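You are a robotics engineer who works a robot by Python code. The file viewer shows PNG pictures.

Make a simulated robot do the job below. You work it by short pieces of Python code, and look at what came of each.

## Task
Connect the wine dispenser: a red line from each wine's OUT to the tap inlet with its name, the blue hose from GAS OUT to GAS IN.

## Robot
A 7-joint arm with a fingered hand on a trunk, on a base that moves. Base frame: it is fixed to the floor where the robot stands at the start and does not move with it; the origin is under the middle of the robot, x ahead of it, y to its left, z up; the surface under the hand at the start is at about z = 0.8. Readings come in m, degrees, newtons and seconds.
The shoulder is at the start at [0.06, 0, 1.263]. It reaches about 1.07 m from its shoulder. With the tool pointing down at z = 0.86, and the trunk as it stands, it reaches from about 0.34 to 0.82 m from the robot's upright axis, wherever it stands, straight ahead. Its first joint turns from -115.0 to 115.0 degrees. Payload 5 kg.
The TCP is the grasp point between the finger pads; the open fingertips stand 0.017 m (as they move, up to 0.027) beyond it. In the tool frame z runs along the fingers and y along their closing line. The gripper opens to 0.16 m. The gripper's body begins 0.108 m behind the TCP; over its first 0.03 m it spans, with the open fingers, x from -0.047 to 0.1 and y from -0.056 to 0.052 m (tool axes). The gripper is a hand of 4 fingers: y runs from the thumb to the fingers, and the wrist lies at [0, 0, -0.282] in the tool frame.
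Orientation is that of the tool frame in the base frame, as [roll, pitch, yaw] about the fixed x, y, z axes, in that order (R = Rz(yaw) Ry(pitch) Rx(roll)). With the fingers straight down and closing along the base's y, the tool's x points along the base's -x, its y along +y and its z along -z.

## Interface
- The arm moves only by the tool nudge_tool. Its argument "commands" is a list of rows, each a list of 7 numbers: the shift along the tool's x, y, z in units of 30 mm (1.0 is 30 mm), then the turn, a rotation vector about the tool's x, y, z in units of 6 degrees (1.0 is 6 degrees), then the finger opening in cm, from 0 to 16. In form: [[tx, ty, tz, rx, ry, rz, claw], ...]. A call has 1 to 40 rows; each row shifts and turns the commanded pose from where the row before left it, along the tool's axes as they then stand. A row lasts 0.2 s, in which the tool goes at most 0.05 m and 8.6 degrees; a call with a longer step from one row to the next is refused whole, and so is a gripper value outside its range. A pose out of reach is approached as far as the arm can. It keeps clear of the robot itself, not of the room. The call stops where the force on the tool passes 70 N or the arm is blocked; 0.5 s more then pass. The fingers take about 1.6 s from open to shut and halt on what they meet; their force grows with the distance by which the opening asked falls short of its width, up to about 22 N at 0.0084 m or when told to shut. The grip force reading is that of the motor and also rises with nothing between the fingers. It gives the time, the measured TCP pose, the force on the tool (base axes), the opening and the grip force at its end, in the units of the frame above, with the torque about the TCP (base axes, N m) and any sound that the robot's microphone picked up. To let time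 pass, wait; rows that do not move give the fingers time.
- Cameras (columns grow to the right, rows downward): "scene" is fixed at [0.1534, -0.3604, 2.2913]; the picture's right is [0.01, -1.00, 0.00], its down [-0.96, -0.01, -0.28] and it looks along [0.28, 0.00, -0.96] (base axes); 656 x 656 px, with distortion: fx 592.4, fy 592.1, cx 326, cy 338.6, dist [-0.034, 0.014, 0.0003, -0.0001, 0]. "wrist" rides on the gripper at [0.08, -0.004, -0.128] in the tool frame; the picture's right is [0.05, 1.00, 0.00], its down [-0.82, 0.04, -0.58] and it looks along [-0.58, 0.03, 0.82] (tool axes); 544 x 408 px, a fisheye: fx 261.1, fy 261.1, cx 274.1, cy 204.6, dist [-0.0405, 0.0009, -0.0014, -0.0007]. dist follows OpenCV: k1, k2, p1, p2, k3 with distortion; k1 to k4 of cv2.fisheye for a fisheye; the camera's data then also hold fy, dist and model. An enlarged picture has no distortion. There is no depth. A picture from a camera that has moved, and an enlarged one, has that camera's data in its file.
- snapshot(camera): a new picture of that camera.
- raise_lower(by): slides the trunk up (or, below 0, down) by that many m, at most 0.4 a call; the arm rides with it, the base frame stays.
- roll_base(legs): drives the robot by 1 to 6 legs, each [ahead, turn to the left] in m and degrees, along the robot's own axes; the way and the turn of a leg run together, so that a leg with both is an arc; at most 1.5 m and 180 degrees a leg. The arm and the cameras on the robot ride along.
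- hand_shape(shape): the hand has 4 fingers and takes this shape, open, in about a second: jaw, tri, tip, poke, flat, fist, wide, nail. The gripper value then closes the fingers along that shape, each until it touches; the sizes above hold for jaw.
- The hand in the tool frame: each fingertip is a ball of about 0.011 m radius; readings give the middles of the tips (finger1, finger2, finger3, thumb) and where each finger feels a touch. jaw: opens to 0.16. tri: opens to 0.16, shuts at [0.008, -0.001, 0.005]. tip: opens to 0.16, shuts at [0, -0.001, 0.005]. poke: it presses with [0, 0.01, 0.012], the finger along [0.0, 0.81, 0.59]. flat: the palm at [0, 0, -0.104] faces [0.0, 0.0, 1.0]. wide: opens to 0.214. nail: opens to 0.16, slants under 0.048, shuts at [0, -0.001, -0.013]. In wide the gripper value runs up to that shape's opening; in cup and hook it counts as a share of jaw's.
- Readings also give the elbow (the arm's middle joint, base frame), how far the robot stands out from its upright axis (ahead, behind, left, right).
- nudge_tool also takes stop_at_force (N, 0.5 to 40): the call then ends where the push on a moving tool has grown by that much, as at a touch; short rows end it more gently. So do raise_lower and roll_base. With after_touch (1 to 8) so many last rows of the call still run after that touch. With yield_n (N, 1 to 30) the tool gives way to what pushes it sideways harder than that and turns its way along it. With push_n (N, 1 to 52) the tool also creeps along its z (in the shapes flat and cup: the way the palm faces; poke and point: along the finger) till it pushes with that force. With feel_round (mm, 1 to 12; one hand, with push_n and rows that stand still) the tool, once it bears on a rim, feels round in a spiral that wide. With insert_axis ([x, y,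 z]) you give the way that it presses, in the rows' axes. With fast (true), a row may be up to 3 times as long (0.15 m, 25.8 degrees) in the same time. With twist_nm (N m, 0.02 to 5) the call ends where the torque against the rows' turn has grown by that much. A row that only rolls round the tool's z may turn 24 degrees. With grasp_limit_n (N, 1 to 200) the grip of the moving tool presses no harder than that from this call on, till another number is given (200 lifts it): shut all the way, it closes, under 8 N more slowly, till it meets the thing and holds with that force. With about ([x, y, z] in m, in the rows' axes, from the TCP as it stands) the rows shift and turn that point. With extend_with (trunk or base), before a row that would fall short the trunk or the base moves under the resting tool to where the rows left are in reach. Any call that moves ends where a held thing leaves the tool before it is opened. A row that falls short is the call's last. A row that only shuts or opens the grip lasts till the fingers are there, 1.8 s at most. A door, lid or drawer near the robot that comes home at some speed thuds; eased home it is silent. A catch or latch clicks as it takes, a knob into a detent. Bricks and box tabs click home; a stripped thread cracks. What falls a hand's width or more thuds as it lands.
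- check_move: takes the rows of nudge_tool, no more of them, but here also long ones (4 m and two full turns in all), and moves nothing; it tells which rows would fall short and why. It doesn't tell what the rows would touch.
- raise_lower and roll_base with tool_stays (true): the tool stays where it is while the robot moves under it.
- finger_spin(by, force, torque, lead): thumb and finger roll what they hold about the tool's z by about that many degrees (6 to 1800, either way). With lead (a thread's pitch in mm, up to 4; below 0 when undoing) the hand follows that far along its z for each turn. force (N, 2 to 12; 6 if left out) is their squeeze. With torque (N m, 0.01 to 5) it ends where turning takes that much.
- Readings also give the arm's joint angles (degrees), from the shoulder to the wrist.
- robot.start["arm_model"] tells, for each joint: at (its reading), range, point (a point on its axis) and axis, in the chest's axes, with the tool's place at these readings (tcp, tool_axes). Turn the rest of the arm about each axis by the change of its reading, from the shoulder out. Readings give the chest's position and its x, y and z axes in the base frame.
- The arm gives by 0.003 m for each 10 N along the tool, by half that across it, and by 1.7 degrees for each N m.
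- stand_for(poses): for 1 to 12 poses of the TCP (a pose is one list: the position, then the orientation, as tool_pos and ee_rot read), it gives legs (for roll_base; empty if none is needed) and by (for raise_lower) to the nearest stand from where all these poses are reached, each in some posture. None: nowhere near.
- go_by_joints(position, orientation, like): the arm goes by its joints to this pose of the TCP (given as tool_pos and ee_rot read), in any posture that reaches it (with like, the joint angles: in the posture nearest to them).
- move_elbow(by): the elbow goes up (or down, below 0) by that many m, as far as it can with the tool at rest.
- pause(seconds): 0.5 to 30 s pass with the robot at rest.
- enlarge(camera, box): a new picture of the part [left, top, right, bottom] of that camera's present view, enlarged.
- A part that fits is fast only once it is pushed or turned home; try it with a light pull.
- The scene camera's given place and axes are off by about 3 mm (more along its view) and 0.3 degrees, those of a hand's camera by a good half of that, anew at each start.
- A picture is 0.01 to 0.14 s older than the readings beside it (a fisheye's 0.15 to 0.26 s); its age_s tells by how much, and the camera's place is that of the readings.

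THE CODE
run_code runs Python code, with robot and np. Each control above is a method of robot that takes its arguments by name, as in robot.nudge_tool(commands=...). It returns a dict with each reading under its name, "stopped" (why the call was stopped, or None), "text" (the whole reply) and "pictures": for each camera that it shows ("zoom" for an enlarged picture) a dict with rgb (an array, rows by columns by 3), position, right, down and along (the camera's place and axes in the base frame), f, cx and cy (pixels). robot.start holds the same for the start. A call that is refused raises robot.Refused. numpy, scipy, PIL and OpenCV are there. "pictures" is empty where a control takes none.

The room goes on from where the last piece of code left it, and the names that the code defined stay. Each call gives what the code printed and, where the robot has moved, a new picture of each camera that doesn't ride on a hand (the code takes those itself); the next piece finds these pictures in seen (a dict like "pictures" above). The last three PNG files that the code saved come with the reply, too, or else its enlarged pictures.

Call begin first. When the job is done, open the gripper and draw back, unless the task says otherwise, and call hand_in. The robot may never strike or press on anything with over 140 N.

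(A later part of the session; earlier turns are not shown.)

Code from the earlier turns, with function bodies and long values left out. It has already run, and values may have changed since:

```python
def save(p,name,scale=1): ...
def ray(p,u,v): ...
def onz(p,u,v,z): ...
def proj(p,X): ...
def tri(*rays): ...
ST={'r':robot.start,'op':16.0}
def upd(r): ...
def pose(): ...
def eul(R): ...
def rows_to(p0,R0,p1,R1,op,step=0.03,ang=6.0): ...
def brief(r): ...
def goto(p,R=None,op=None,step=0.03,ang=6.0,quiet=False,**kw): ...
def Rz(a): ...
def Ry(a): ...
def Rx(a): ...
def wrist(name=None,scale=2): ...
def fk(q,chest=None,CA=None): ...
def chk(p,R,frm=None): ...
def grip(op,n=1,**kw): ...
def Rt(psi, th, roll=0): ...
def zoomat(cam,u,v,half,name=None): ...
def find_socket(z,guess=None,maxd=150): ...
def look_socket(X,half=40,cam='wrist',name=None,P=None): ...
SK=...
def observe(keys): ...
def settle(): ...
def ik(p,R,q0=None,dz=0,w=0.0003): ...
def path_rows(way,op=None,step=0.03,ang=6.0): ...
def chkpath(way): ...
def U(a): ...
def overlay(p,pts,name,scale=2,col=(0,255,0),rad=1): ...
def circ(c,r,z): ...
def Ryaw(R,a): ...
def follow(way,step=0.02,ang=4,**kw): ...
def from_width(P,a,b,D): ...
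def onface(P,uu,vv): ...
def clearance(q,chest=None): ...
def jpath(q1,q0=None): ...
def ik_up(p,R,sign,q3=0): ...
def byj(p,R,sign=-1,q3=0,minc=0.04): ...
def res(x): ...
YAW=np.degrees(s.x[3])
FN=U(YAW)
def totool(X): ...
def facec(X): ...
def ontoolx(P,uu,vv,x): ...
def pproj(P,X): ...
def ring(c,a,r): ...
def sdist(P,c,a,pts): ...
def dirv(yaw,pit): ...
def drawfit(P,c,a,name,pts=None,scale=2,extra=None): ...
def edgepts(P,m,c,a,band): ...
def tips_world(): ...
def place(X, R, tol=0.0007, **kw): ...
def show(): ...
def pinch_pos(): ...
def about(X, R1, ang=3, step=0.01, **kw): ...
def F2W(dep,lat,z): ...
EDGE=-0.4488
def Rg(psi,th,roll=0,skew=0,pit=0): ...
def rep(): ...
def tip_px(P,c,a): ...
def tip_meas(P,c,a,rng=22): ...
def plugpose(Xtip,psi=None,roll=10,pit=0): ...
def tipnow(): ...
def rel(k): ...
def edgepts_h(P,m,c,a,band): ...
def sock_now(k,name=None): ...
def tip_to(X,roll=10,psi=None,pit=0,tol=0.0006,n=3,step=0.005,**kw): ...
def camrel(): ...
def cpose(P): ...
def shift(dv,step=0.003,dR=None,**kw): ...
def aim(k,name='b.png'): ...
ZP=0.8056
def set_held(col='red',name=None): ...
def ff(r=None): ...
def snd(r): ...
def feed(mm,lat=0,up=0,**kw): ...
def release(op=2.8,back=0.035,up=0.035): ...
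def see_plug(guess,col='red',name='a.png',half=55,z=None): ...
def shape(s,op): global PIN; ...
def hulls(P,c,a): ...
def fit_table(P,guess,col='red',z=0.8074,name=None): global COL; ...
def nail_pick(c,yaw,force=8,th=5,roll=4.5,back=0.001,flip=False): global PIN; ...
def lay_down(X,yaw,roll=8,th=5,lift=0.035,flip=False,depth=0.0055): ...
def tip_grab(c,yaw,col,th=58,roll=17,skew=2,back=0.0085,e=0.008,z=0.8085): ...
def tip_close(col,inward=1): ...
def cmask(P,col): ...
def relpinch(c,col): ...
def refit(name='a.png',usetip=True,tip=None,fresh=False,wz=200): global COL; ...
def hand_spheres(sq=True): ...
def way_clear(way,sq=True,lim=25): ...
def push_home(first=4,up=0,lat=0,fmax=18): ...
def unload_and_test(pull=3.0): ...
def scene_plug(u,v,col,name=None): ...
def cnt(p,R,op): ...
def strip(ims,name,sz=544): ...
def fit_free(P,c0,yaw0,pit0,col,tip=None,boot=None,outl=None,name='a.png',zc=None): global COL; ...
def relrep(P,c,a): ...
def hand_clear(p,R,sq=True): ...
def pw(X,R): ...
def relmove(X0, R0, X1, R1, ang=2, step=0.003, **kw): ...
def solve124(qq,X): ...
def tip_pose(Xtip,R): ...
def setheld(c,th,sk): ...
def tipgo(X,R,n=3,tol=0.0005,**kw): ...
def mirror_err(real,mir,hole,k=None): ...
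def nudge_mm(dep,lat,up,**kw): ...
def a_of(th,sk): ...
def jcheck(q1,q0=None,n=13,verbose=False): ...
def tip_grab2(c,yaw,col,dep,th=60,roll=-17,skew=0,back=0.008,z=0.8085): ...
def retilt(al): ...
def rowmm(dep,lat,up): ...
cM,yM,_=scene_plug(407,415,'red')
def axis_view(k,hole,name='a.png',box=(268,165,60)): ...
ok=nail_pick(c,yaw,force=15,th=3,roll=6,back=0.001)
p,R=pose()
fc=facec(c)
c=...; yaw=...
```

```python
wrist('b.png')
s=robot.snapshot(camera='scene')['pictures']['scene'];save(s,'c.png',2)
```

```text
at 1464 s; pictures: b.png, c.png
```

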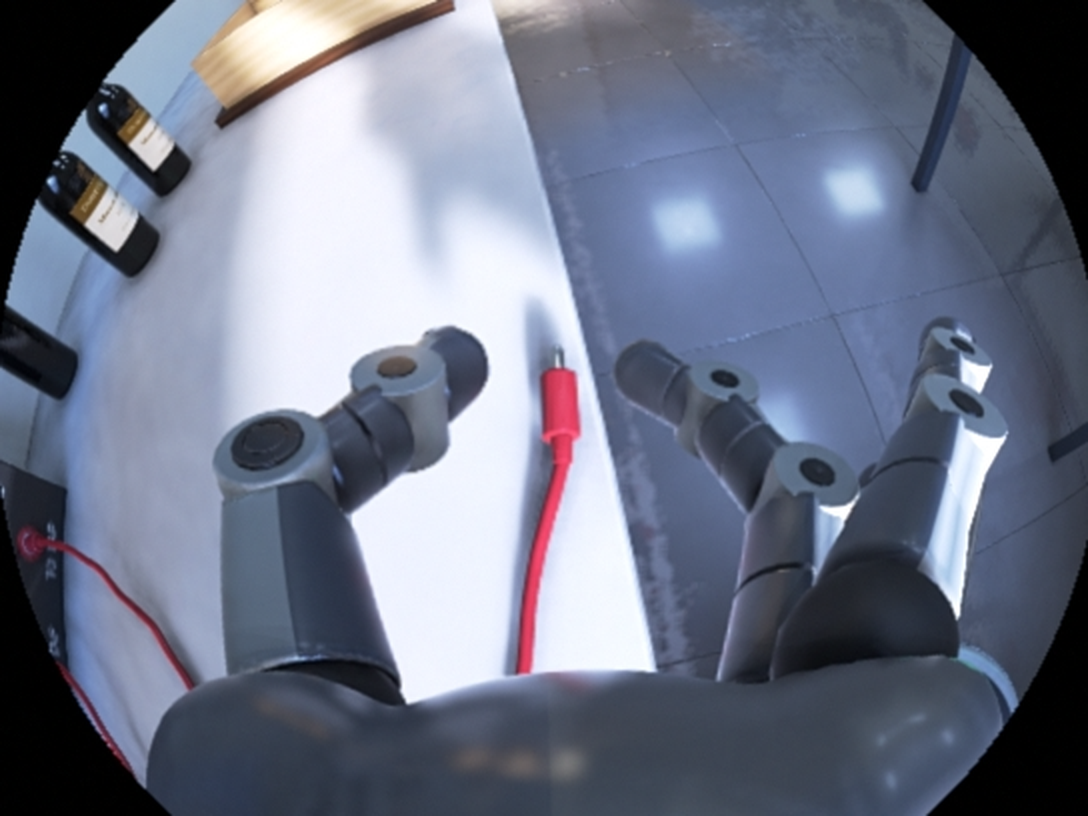

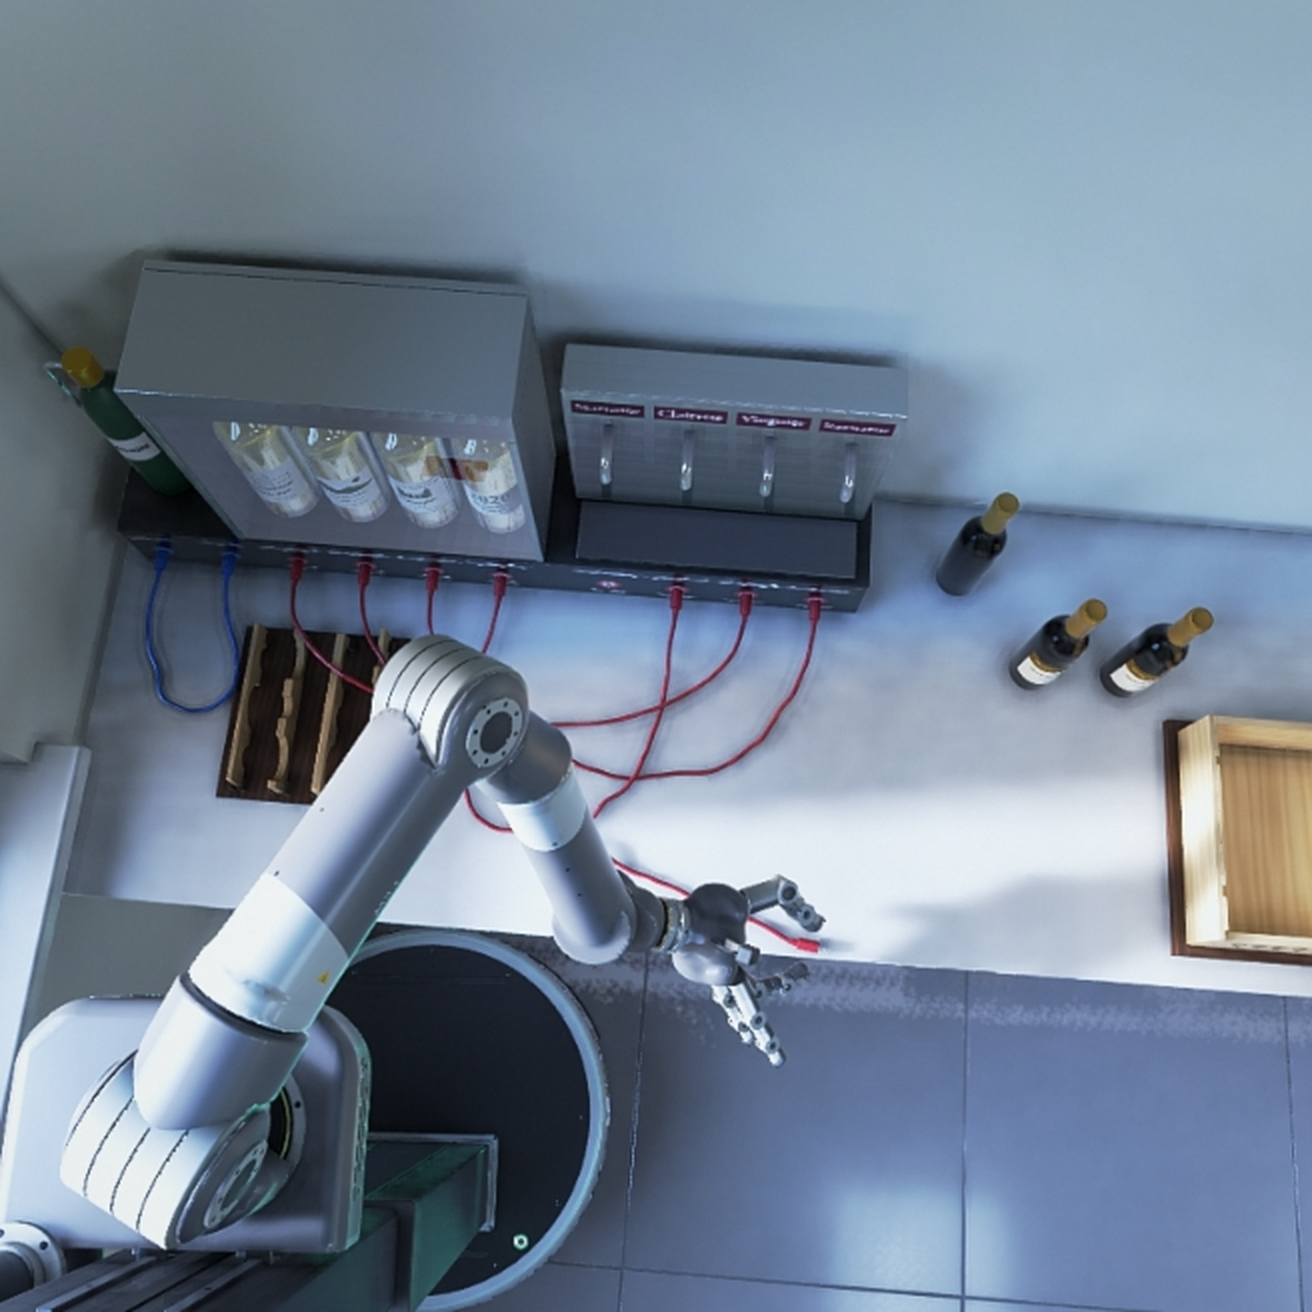

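```python
tip_grab2(c,yaw,'red',dep=-0.445,th=60,roll=-18,skew=6,back=0.0085,z=0.8085)
relpinch(c,'red')
wrist('b.png')
```

```text
pinch [ 0.2384 -0.5461  0.8223] err [ 0.8 -0.9 -0.2] t=1466.3 pos=[0.2371, -0.5412, 0.8242] rot=[-148.3, -53.8, -134.4] F=[0.1, -0.2, 1.1] op=0.0379 gf=0.1 stop=None
pinch [ 0.2384 -0.5453  0.8101] err [ 0.7 -0.1  1.6] t=1468.8 pos=[0.2371, -0.5404, 0.812] rot=[-148.9, -54.1, -134.0] F=[-0.2, 0.2, -0.7] op=0.0379 gf=0.1 stop=None
  tips [[0.1136, -0.5028, 0.8051], [0.2103, -0.5371, 0.8], [0.1384, -0.4772, 0.7566], [0.2647, -0.5539, 0.8189]] 
  touch None F [0.29, 0.02, -0.1] T [-0.01, -0.01, 0.03] op 0.0379 gf 0.1
plug rel pinch (along, lateral, up) mm [ 9.5  7.8 -4. ] yaw -101.5
at 1469 s; pictures: scene, a.png, b.png
```

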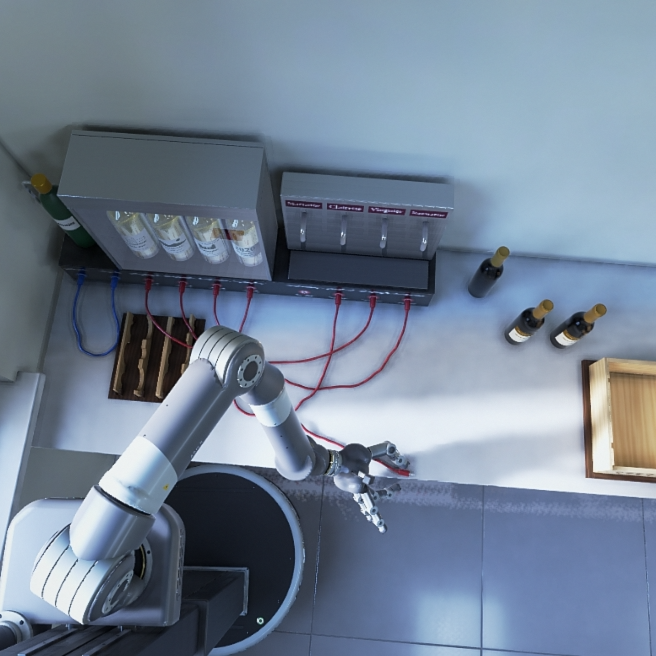

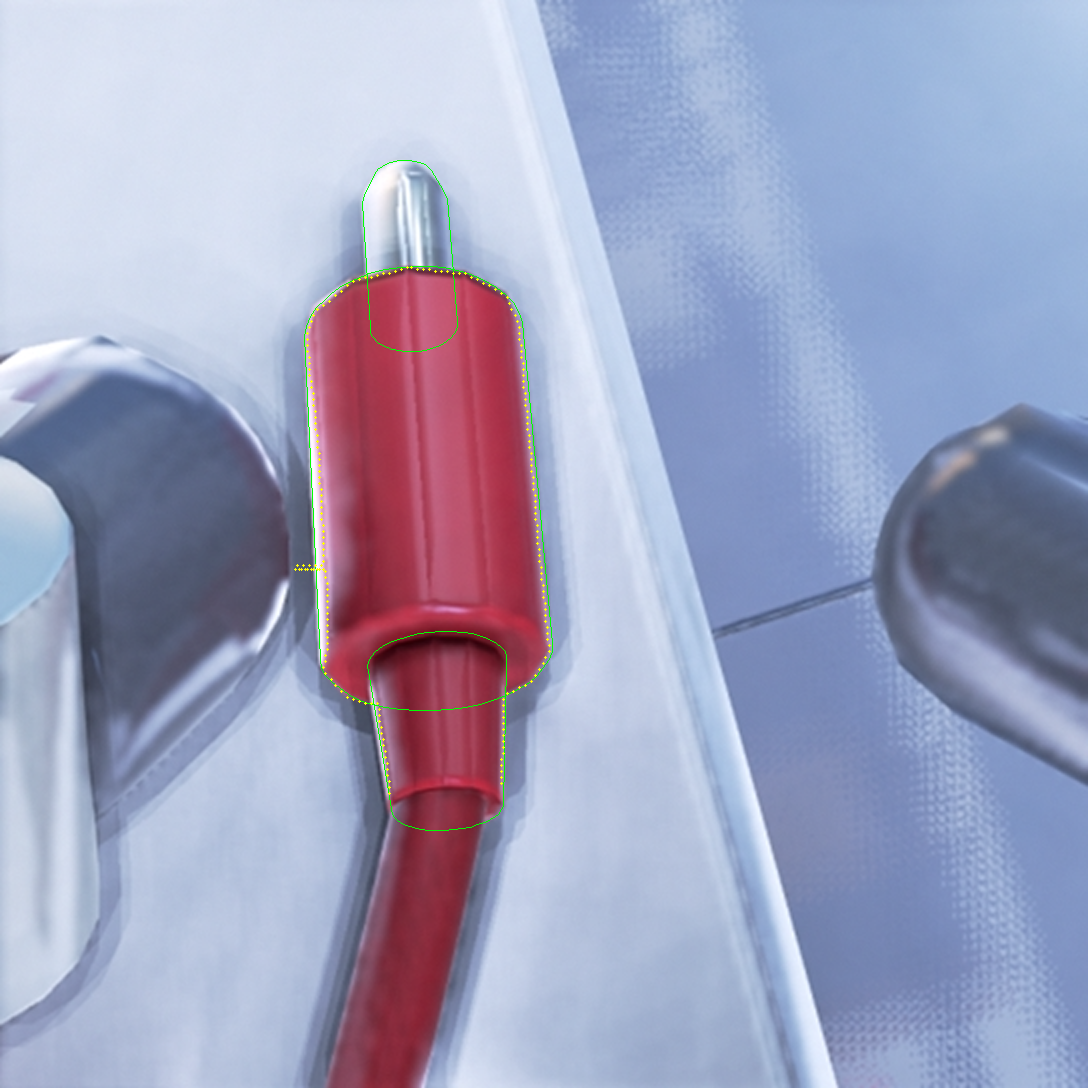

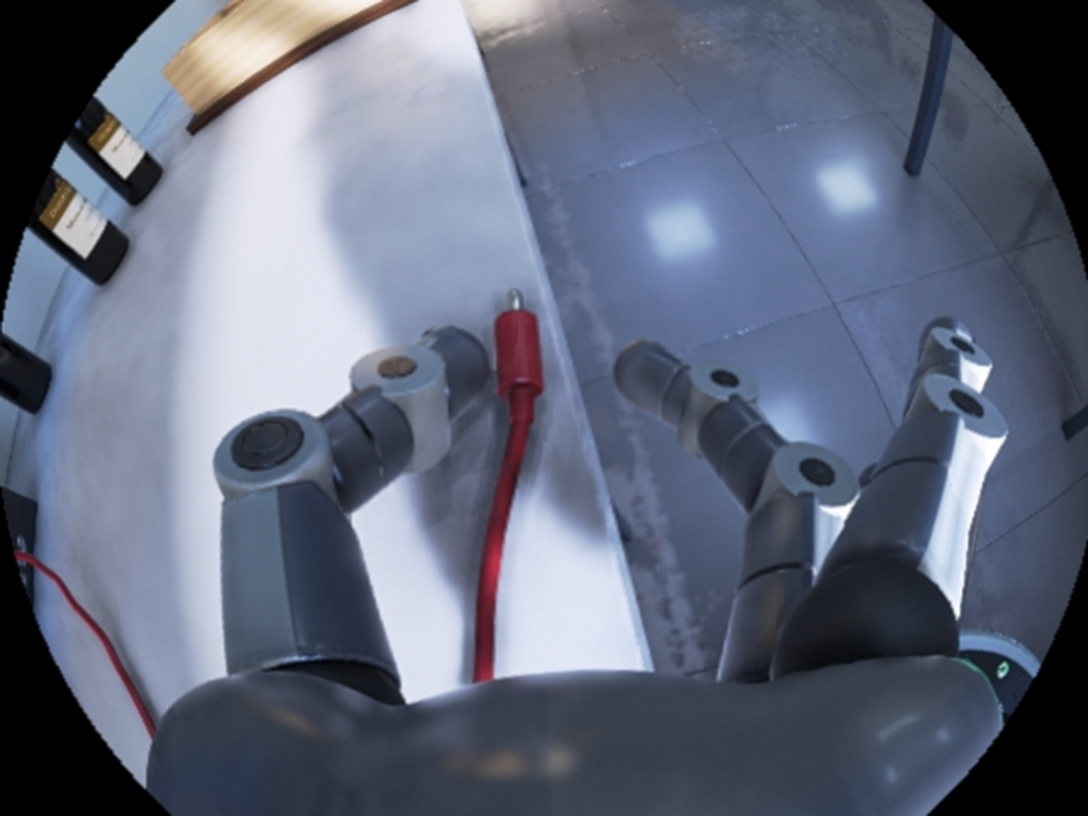

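```python
grip(2.3)
o=relpinch(c,'red')
```

```text
t=1470.8 pos=[0.2369, -0.5396, 0.8114] rot=[-148.8, -53.9, -134.4] F=[0.6, 0.3, 1.0] op=0.0207 gf=0.1 stop=None [[0.0297, 0.1074, -0.0017], [0.0001, 0.0174, 0.0048], [-0.0303, 0.1088, -0.002], [0.0002, -0.0224, 0.0033]]
plug rel pinch (along, lateral, up) mm [ 7.3 -0.3 -4. ] yaw -99.0
at 1471 s; pictures: scene, a.png
```

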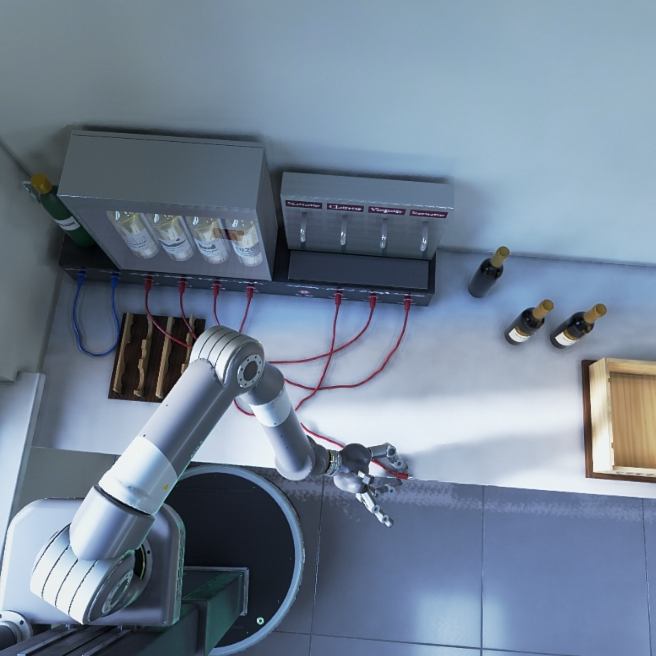

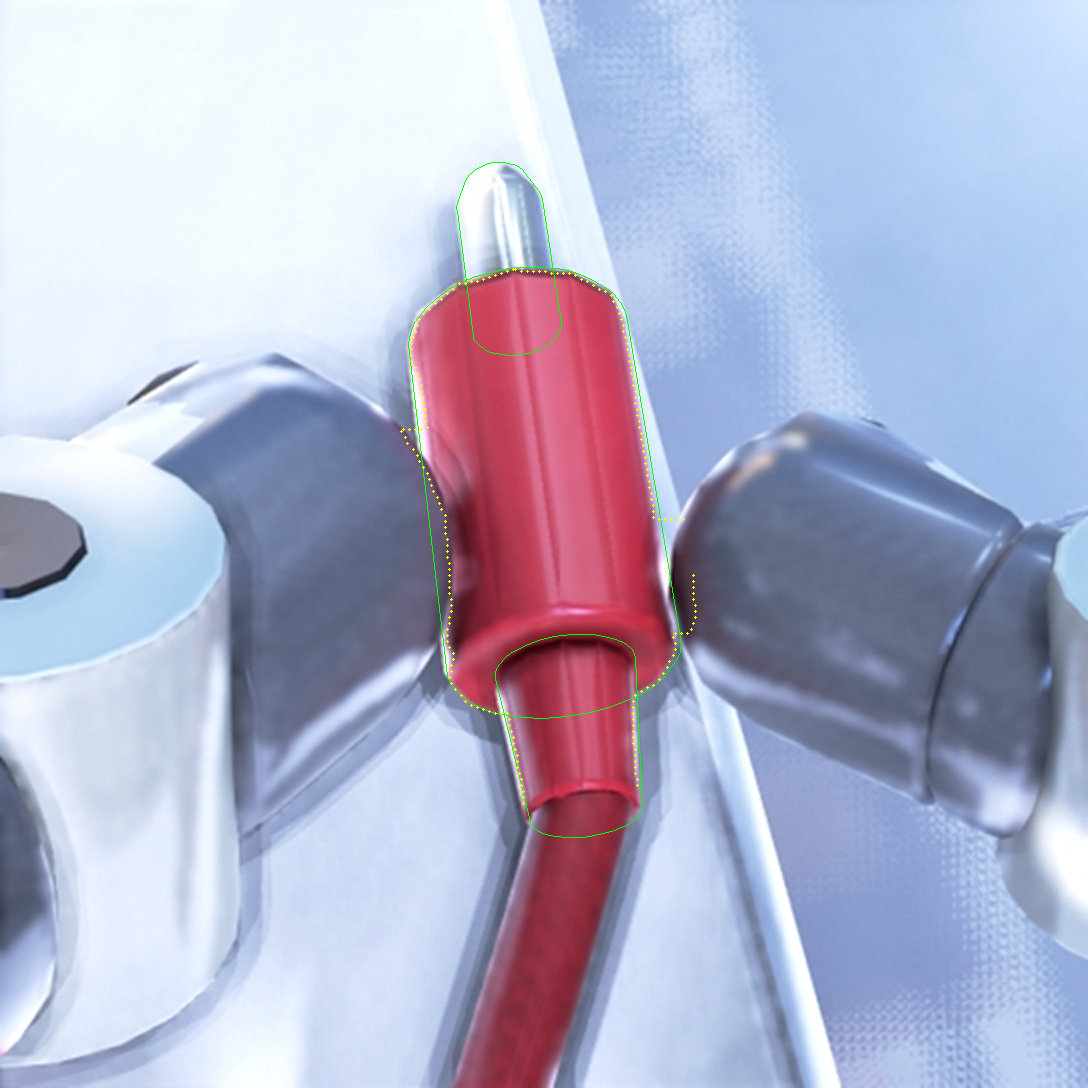

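```python
nudge_mm(0,0,-1.0)
o=relpinch(c,'red')
tip_close('red')
```

```text
F [-0.4 -1.   0.2] op 0.0223 gf 0.1 touch [] [] stopped in row 1: the held thing left the tool; the commanded pose is now the measured one
plug rel pinch (along, lateral, up) mm [ 7.6 -0.7 -4. ] yaw -99.6
  tips [[0.1323, -0.5235, 0.8037], [0.2222, -0.5412, 0.8035], [0.1551, -0.4959, 0.7555], [0.2534, -0.5493, 0.8151]] 
  touch [None, [-0.0013, 0.007, 0.0065], None, [-0.0006, -0.0082, 0.0057]] F [-0.09, 0.14, 0.0] T [-0.01, -0.01, 0.05] op 0.009 gf 6.2
held c [ 0.9756  0.0403 13.2831] theta 60.1 skew 6.0 pinch depth mm 19.7 spare behind front mm 9.5
  tips [[0.1402, -0.5277, 0.8155], [0.2265, -0.5408, 0.8146], [0.1652, -0.5021, 0.7676], [0.2541, -0.5486, 0.8255]] 
  touch [None, [0.0, 0.0076, 0.0053], None, [0.0, -0.0077, 0.0055]] F [0.08, -0.11, -0.02] T [-0.04, -0.05, -0.03] op 0.0098 gf 21.9
refit change [-0.4  0.5 -0.  -1.1  0.2  2.4]
held c [ 0.6795  0.5815 13.0094] theta 61.1 skew 5.8 pinch depth mm 20.2 spare behind front mm 6.5
at 1477 s; pictures: scene, a.png, b.png, c.png
```

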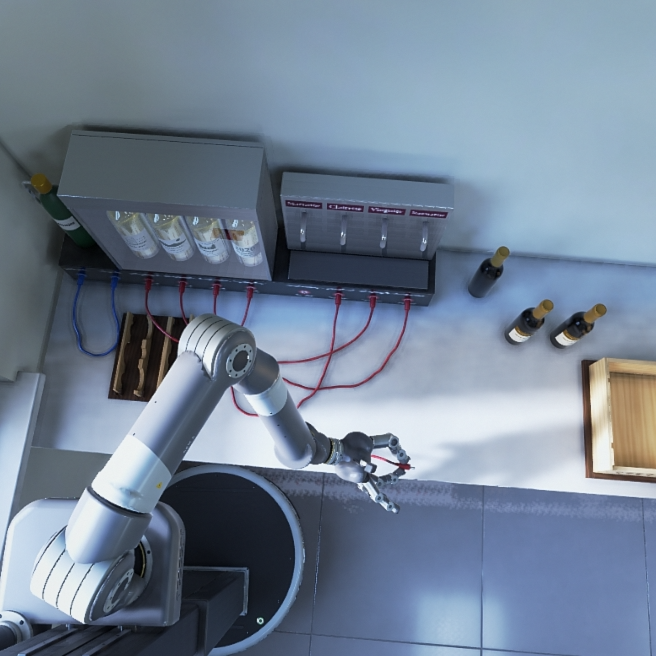

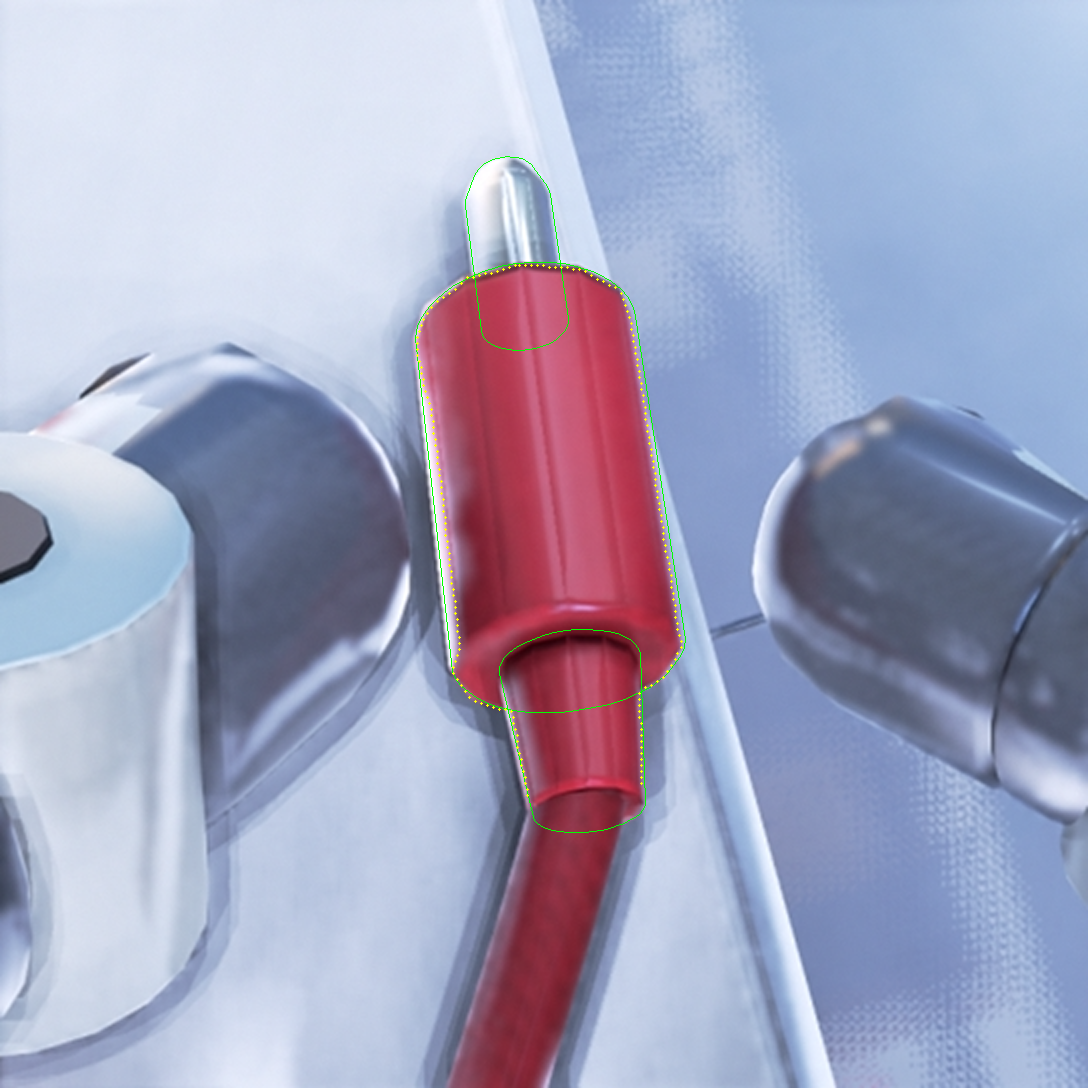

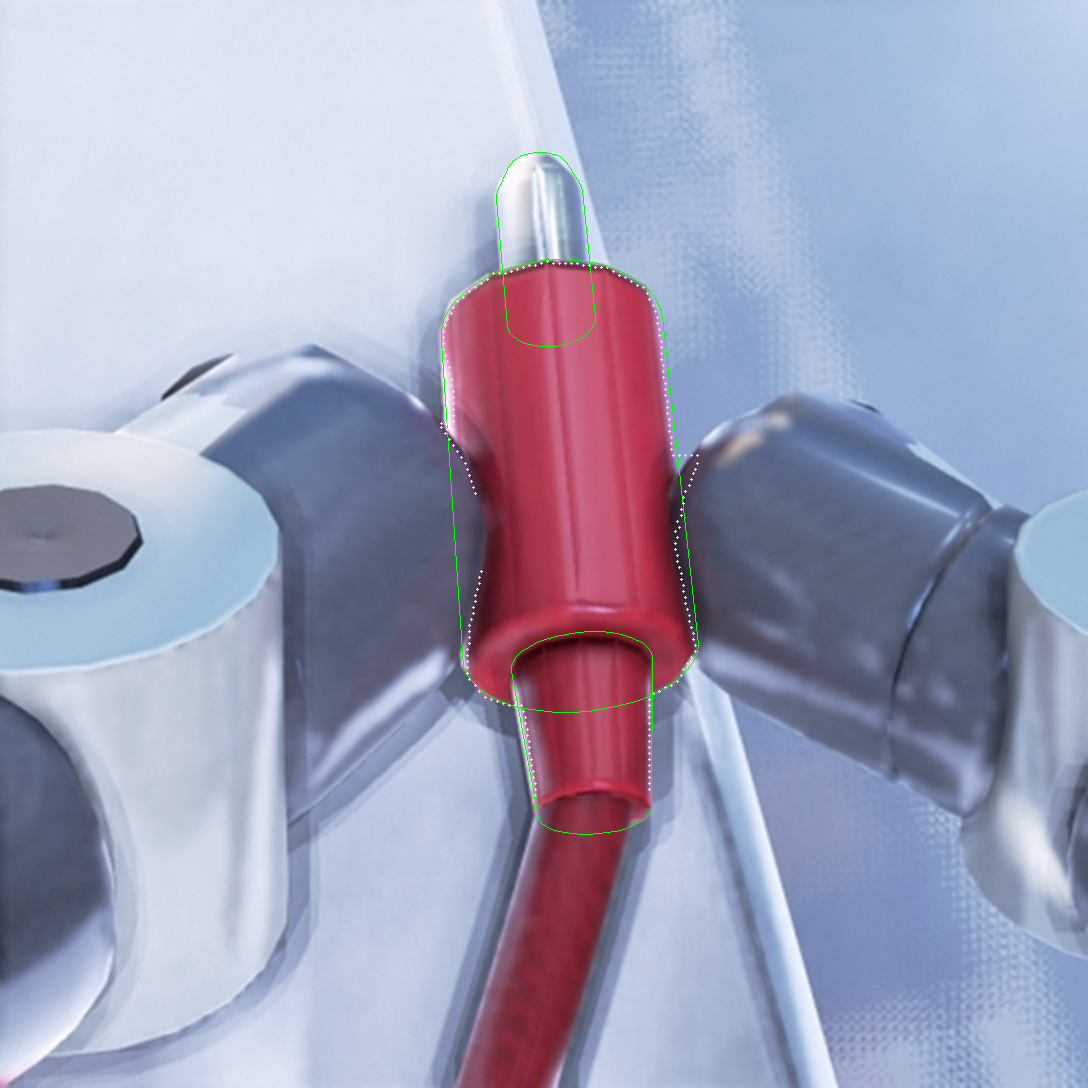

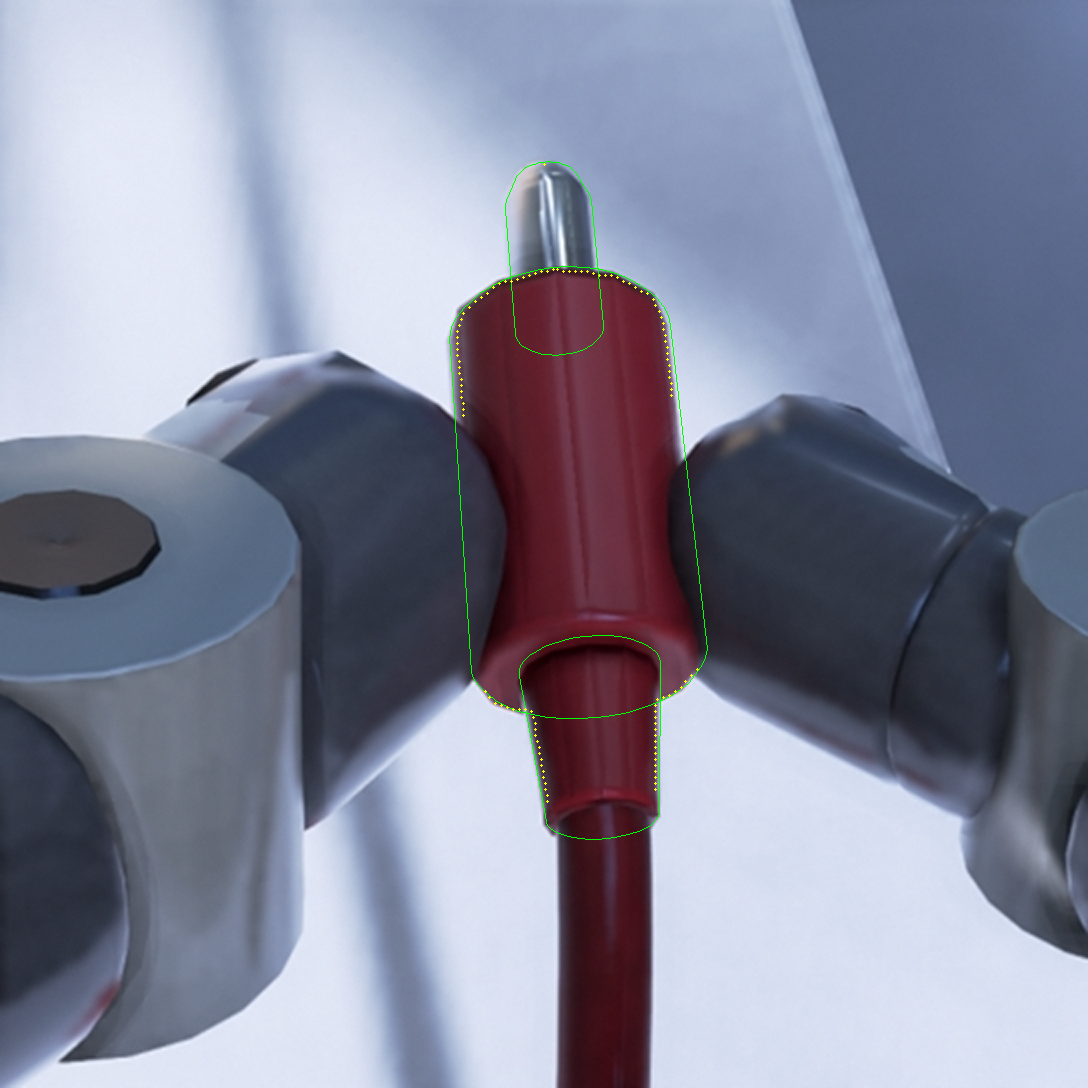

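```python
CUR='mt'
print(facec(tipnow()[0]))
way=[plugpose(F2W(-0.42,-0.28,0.90),-97,-5),plugpose(F2W(-0.35,-0.22,0.93),-72,8),plugpose(F2W(-0.25,-0.13,0.935),-40,15),plugpose(F2W(-0.13,-0.03,0.91),-10,19)]
print(way_clear(way));print(chkpath(way))
for rl in (15,18,21,24):
    print(rl,hand_clear(*plugpose(SK['mt']-FN*0.005,roll=rl)),hand_clear(*plugpose(SK['mt']+FN*0.018,roll=rl))['plinth'])
```

```text
[-0.4298 -0.3057  0.8444]
{}
11 rows: every row is in reach
15 {'rack': (206, 24), 'counter': (23, 17), 'plinth': (24, 0), 'cab': (40, 17), 'wall': (539, 24), 'sill': (508, 24), 'bottle': (346, 7)} (1, 0)
18 {'rack': (198, 24), 'counter': (22, 17), 'plinth': (24, 0), 'cab': (40, 17), 'wall': (533, 24), 'sill': (501, 24), 'bottle': (346, 7)} (1, 0)
21 {'rack': (191, 24), 'counter': (21, 17), 'plinth': (24, 0), 'cab': (40, 17), 'wall': (526, 24), 'sill': (494, 24), 'bottle': (346, 7)} (2, 17)
24 {'rack': (183, 24), 'counter': (19, 18), 'plinth': (25, 17), 'cab': (40, 17), 'wall': (520, 24), 'sill': (487, 24), 'bottle': (347, 7)} (2, 17)
at 1477 s; pictures: scene
```

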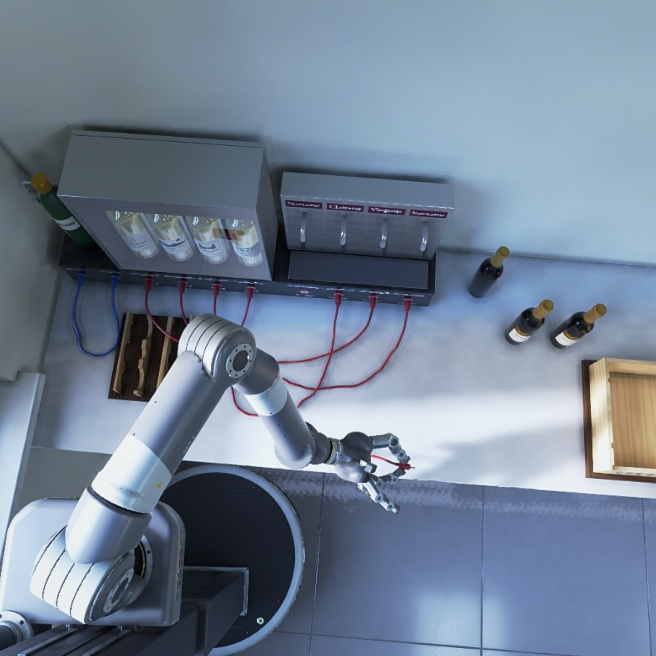

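```python
r=follow(way,step=0.012,ang=3)
settle();show()
wrist('b.png')
refit('c.png')
```

```text
t=1485.1 pos=[0.5318, -0.3107, 0.9164] rot=[142.7, -57.5, 16.6] F=[0.4, 0.2, -0.4] op=0.0099 gf=21.8 stop=None [-2.8, 82.9, -33.7, 125.1, 34.4, -99.4, 138.8]
  tips [[0.5257, -0.3942, 0.9709], [0.5325, -0.3265, 0.9174], [0.4941, -0.4035, 0.9207], [0.5392, -0.2968, 0.9095]] 
  touch [None, [0.0002, 0.0064, 0.005], None, [-0.0003, -0.0077, 0.0047]] F [0.19, 0.15, -0.09] T [-0.03, 0.01, -0.01] op 0.0099 gf 22.3
refit change [-0.6  0.9  0.   2.   0.3 -5. ]
held c [ 0.6085  1.5685 12.4429] theta 59.1 skew 5.5 pinch depth mm 19.7 spare behind front mm 4.2
at 1486 s; pictures: scene, b.png, c.png
```

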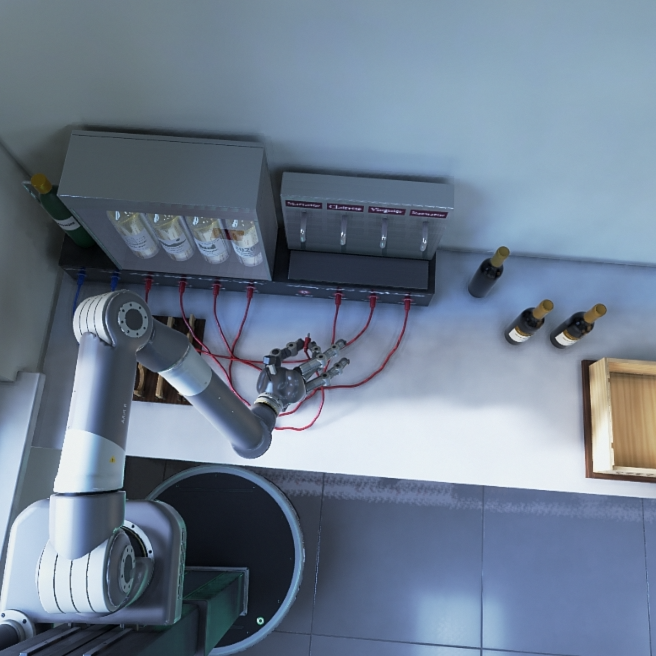

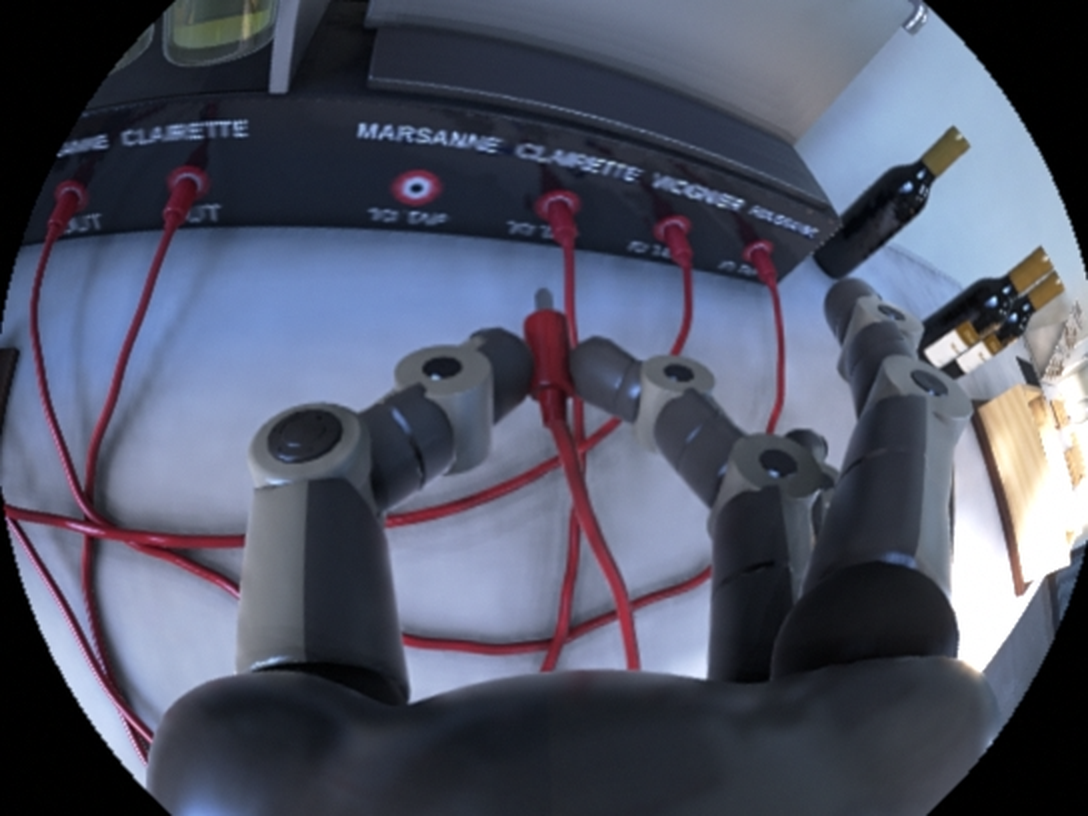

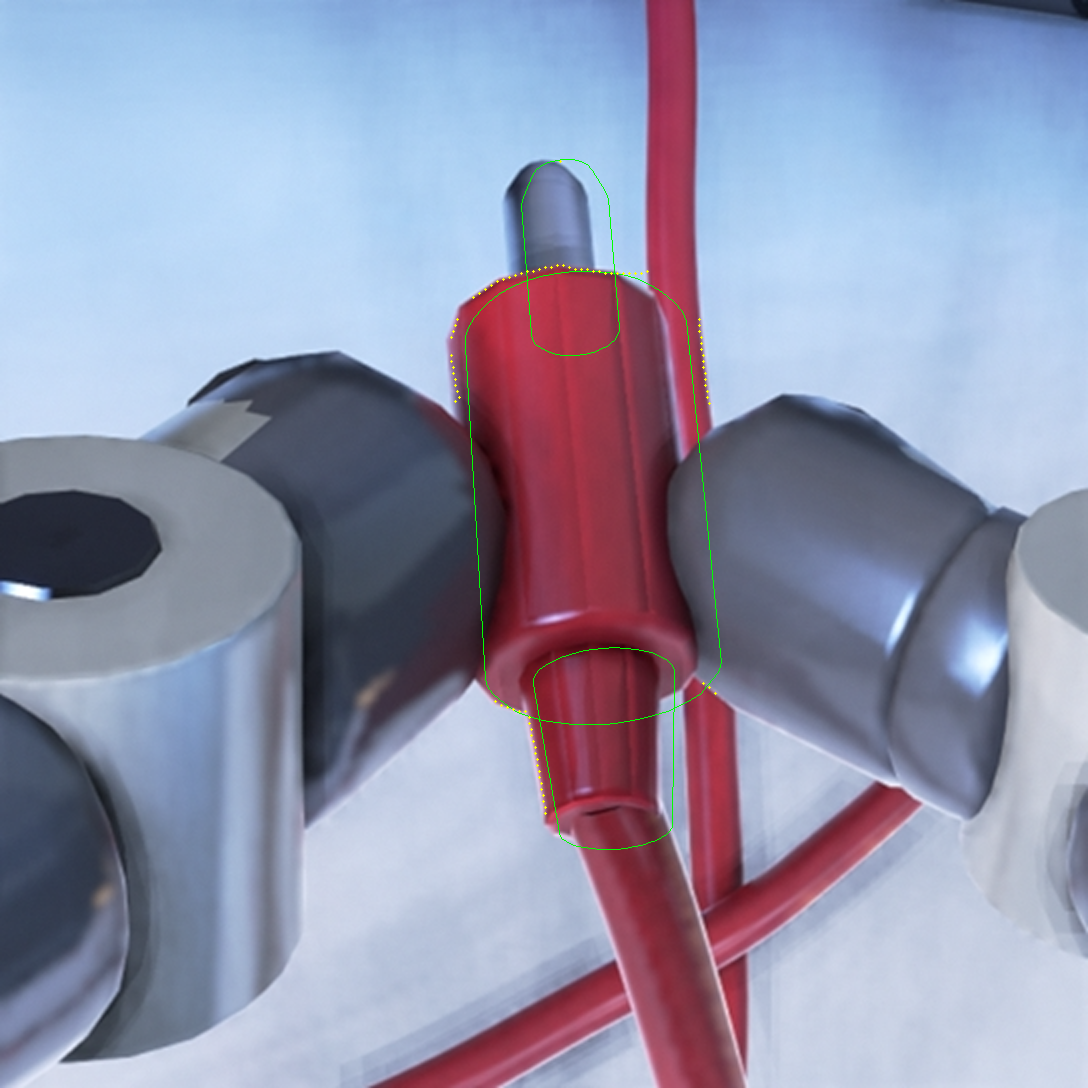

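```python
setheld([0.68,0.58,13.01],61.1,5.8)
way=[plugpose(F2W(-0.06,0.0,0.87),YAW,20),plugpose(SK['mt']-FN*0.03+[0,0,0.004],YAW,20)]
print(way_clear(way));print(chkpath(way))
r=follow(way,step=0.008,ang=2)
settle();wrist('b.png')
refit('c.png',tip=(273,80.5))
```

```text
{}
3 rows: every row is in reach
t=1489.4 pos=[0.6317, -0.295, 0.8456] rot=[141.1, -57.0, 24.3] F=[0.5, -0.5, 0.1] op=0.0099 gf=21.5 stop=None [-4.4, 91.5, -32.9, 104.9, 30.6, -85.9, 131.3]
refit change [ 0.1 -0.1 -0.   0.3 -0.   0.7]
held c [ 0.7251  0.4378 13.0349] theta 60.8 skew 5.8 pinch depth mm 20.4 spare behind front mm 6.3
at 1490 s; pictures: scene, b.png, c.png
```

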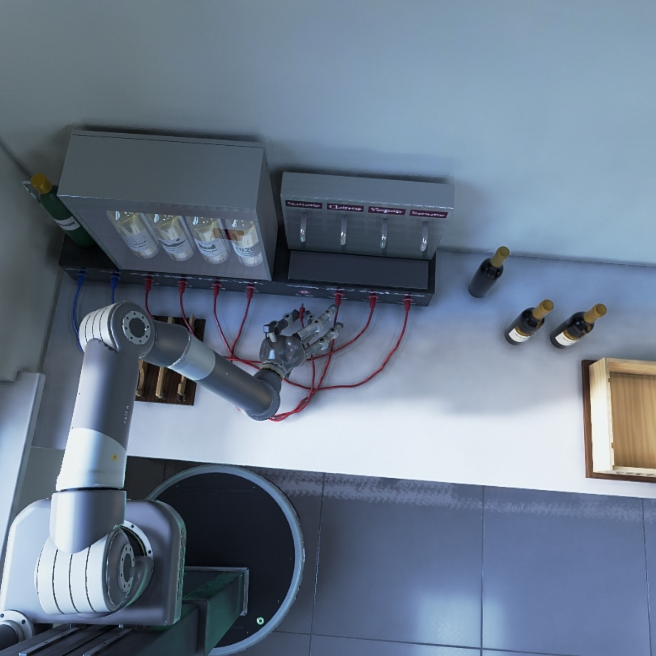

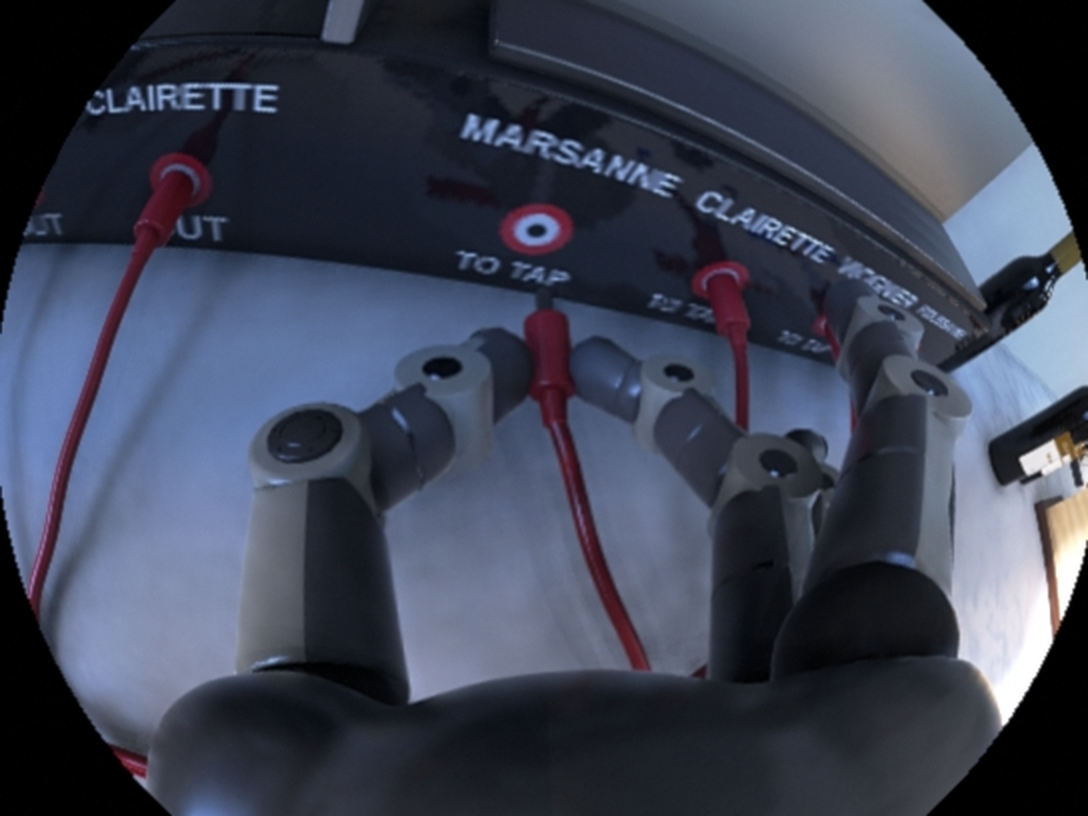

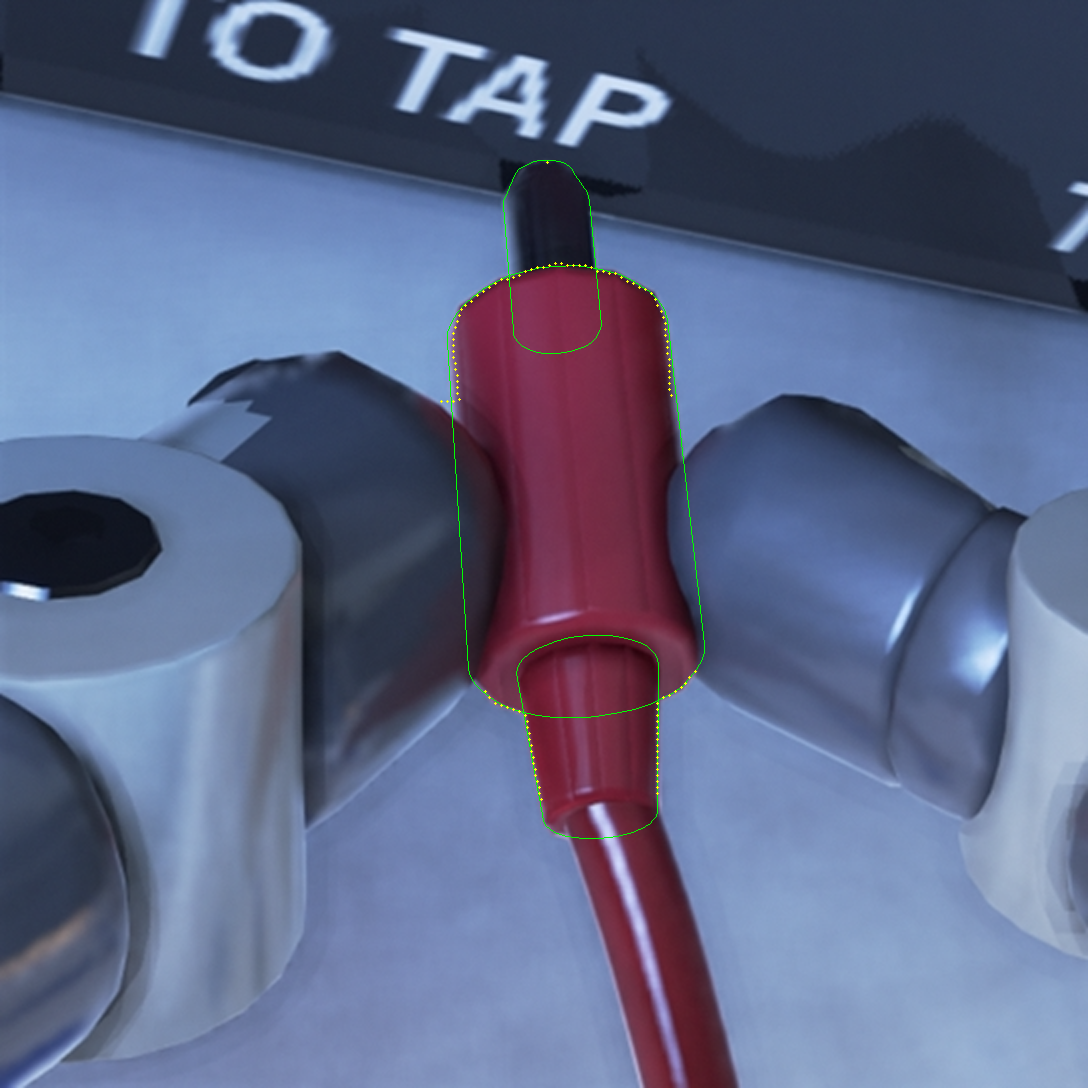

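```python
tip_to(SK['mt']-FN*0.005,roll=22);settle();show()
e=aim('mt')
```

```text
tips [[0.6611, -0.377, 0.9022], [0.6599, -0.312, 0.8452], [0.6303, -0.3924, 0.853], [0.6632, -0.2822, 0.8357]] 
  touch [None, [0.0003, 0.0073, 0.0047], None, [-0.0002, -0.0075, 0.0047]] F [0.51, 0.01, 0.22] T [0.01, 0.0, -0.03] op 0.0098 gf 21.4
tip - socket mm [-6.8  0.3  0.9] angles [0.2 0. ] socket-model [-0.  -0.5  0.4]
at 1493 s; pictures: scene, b.png
```

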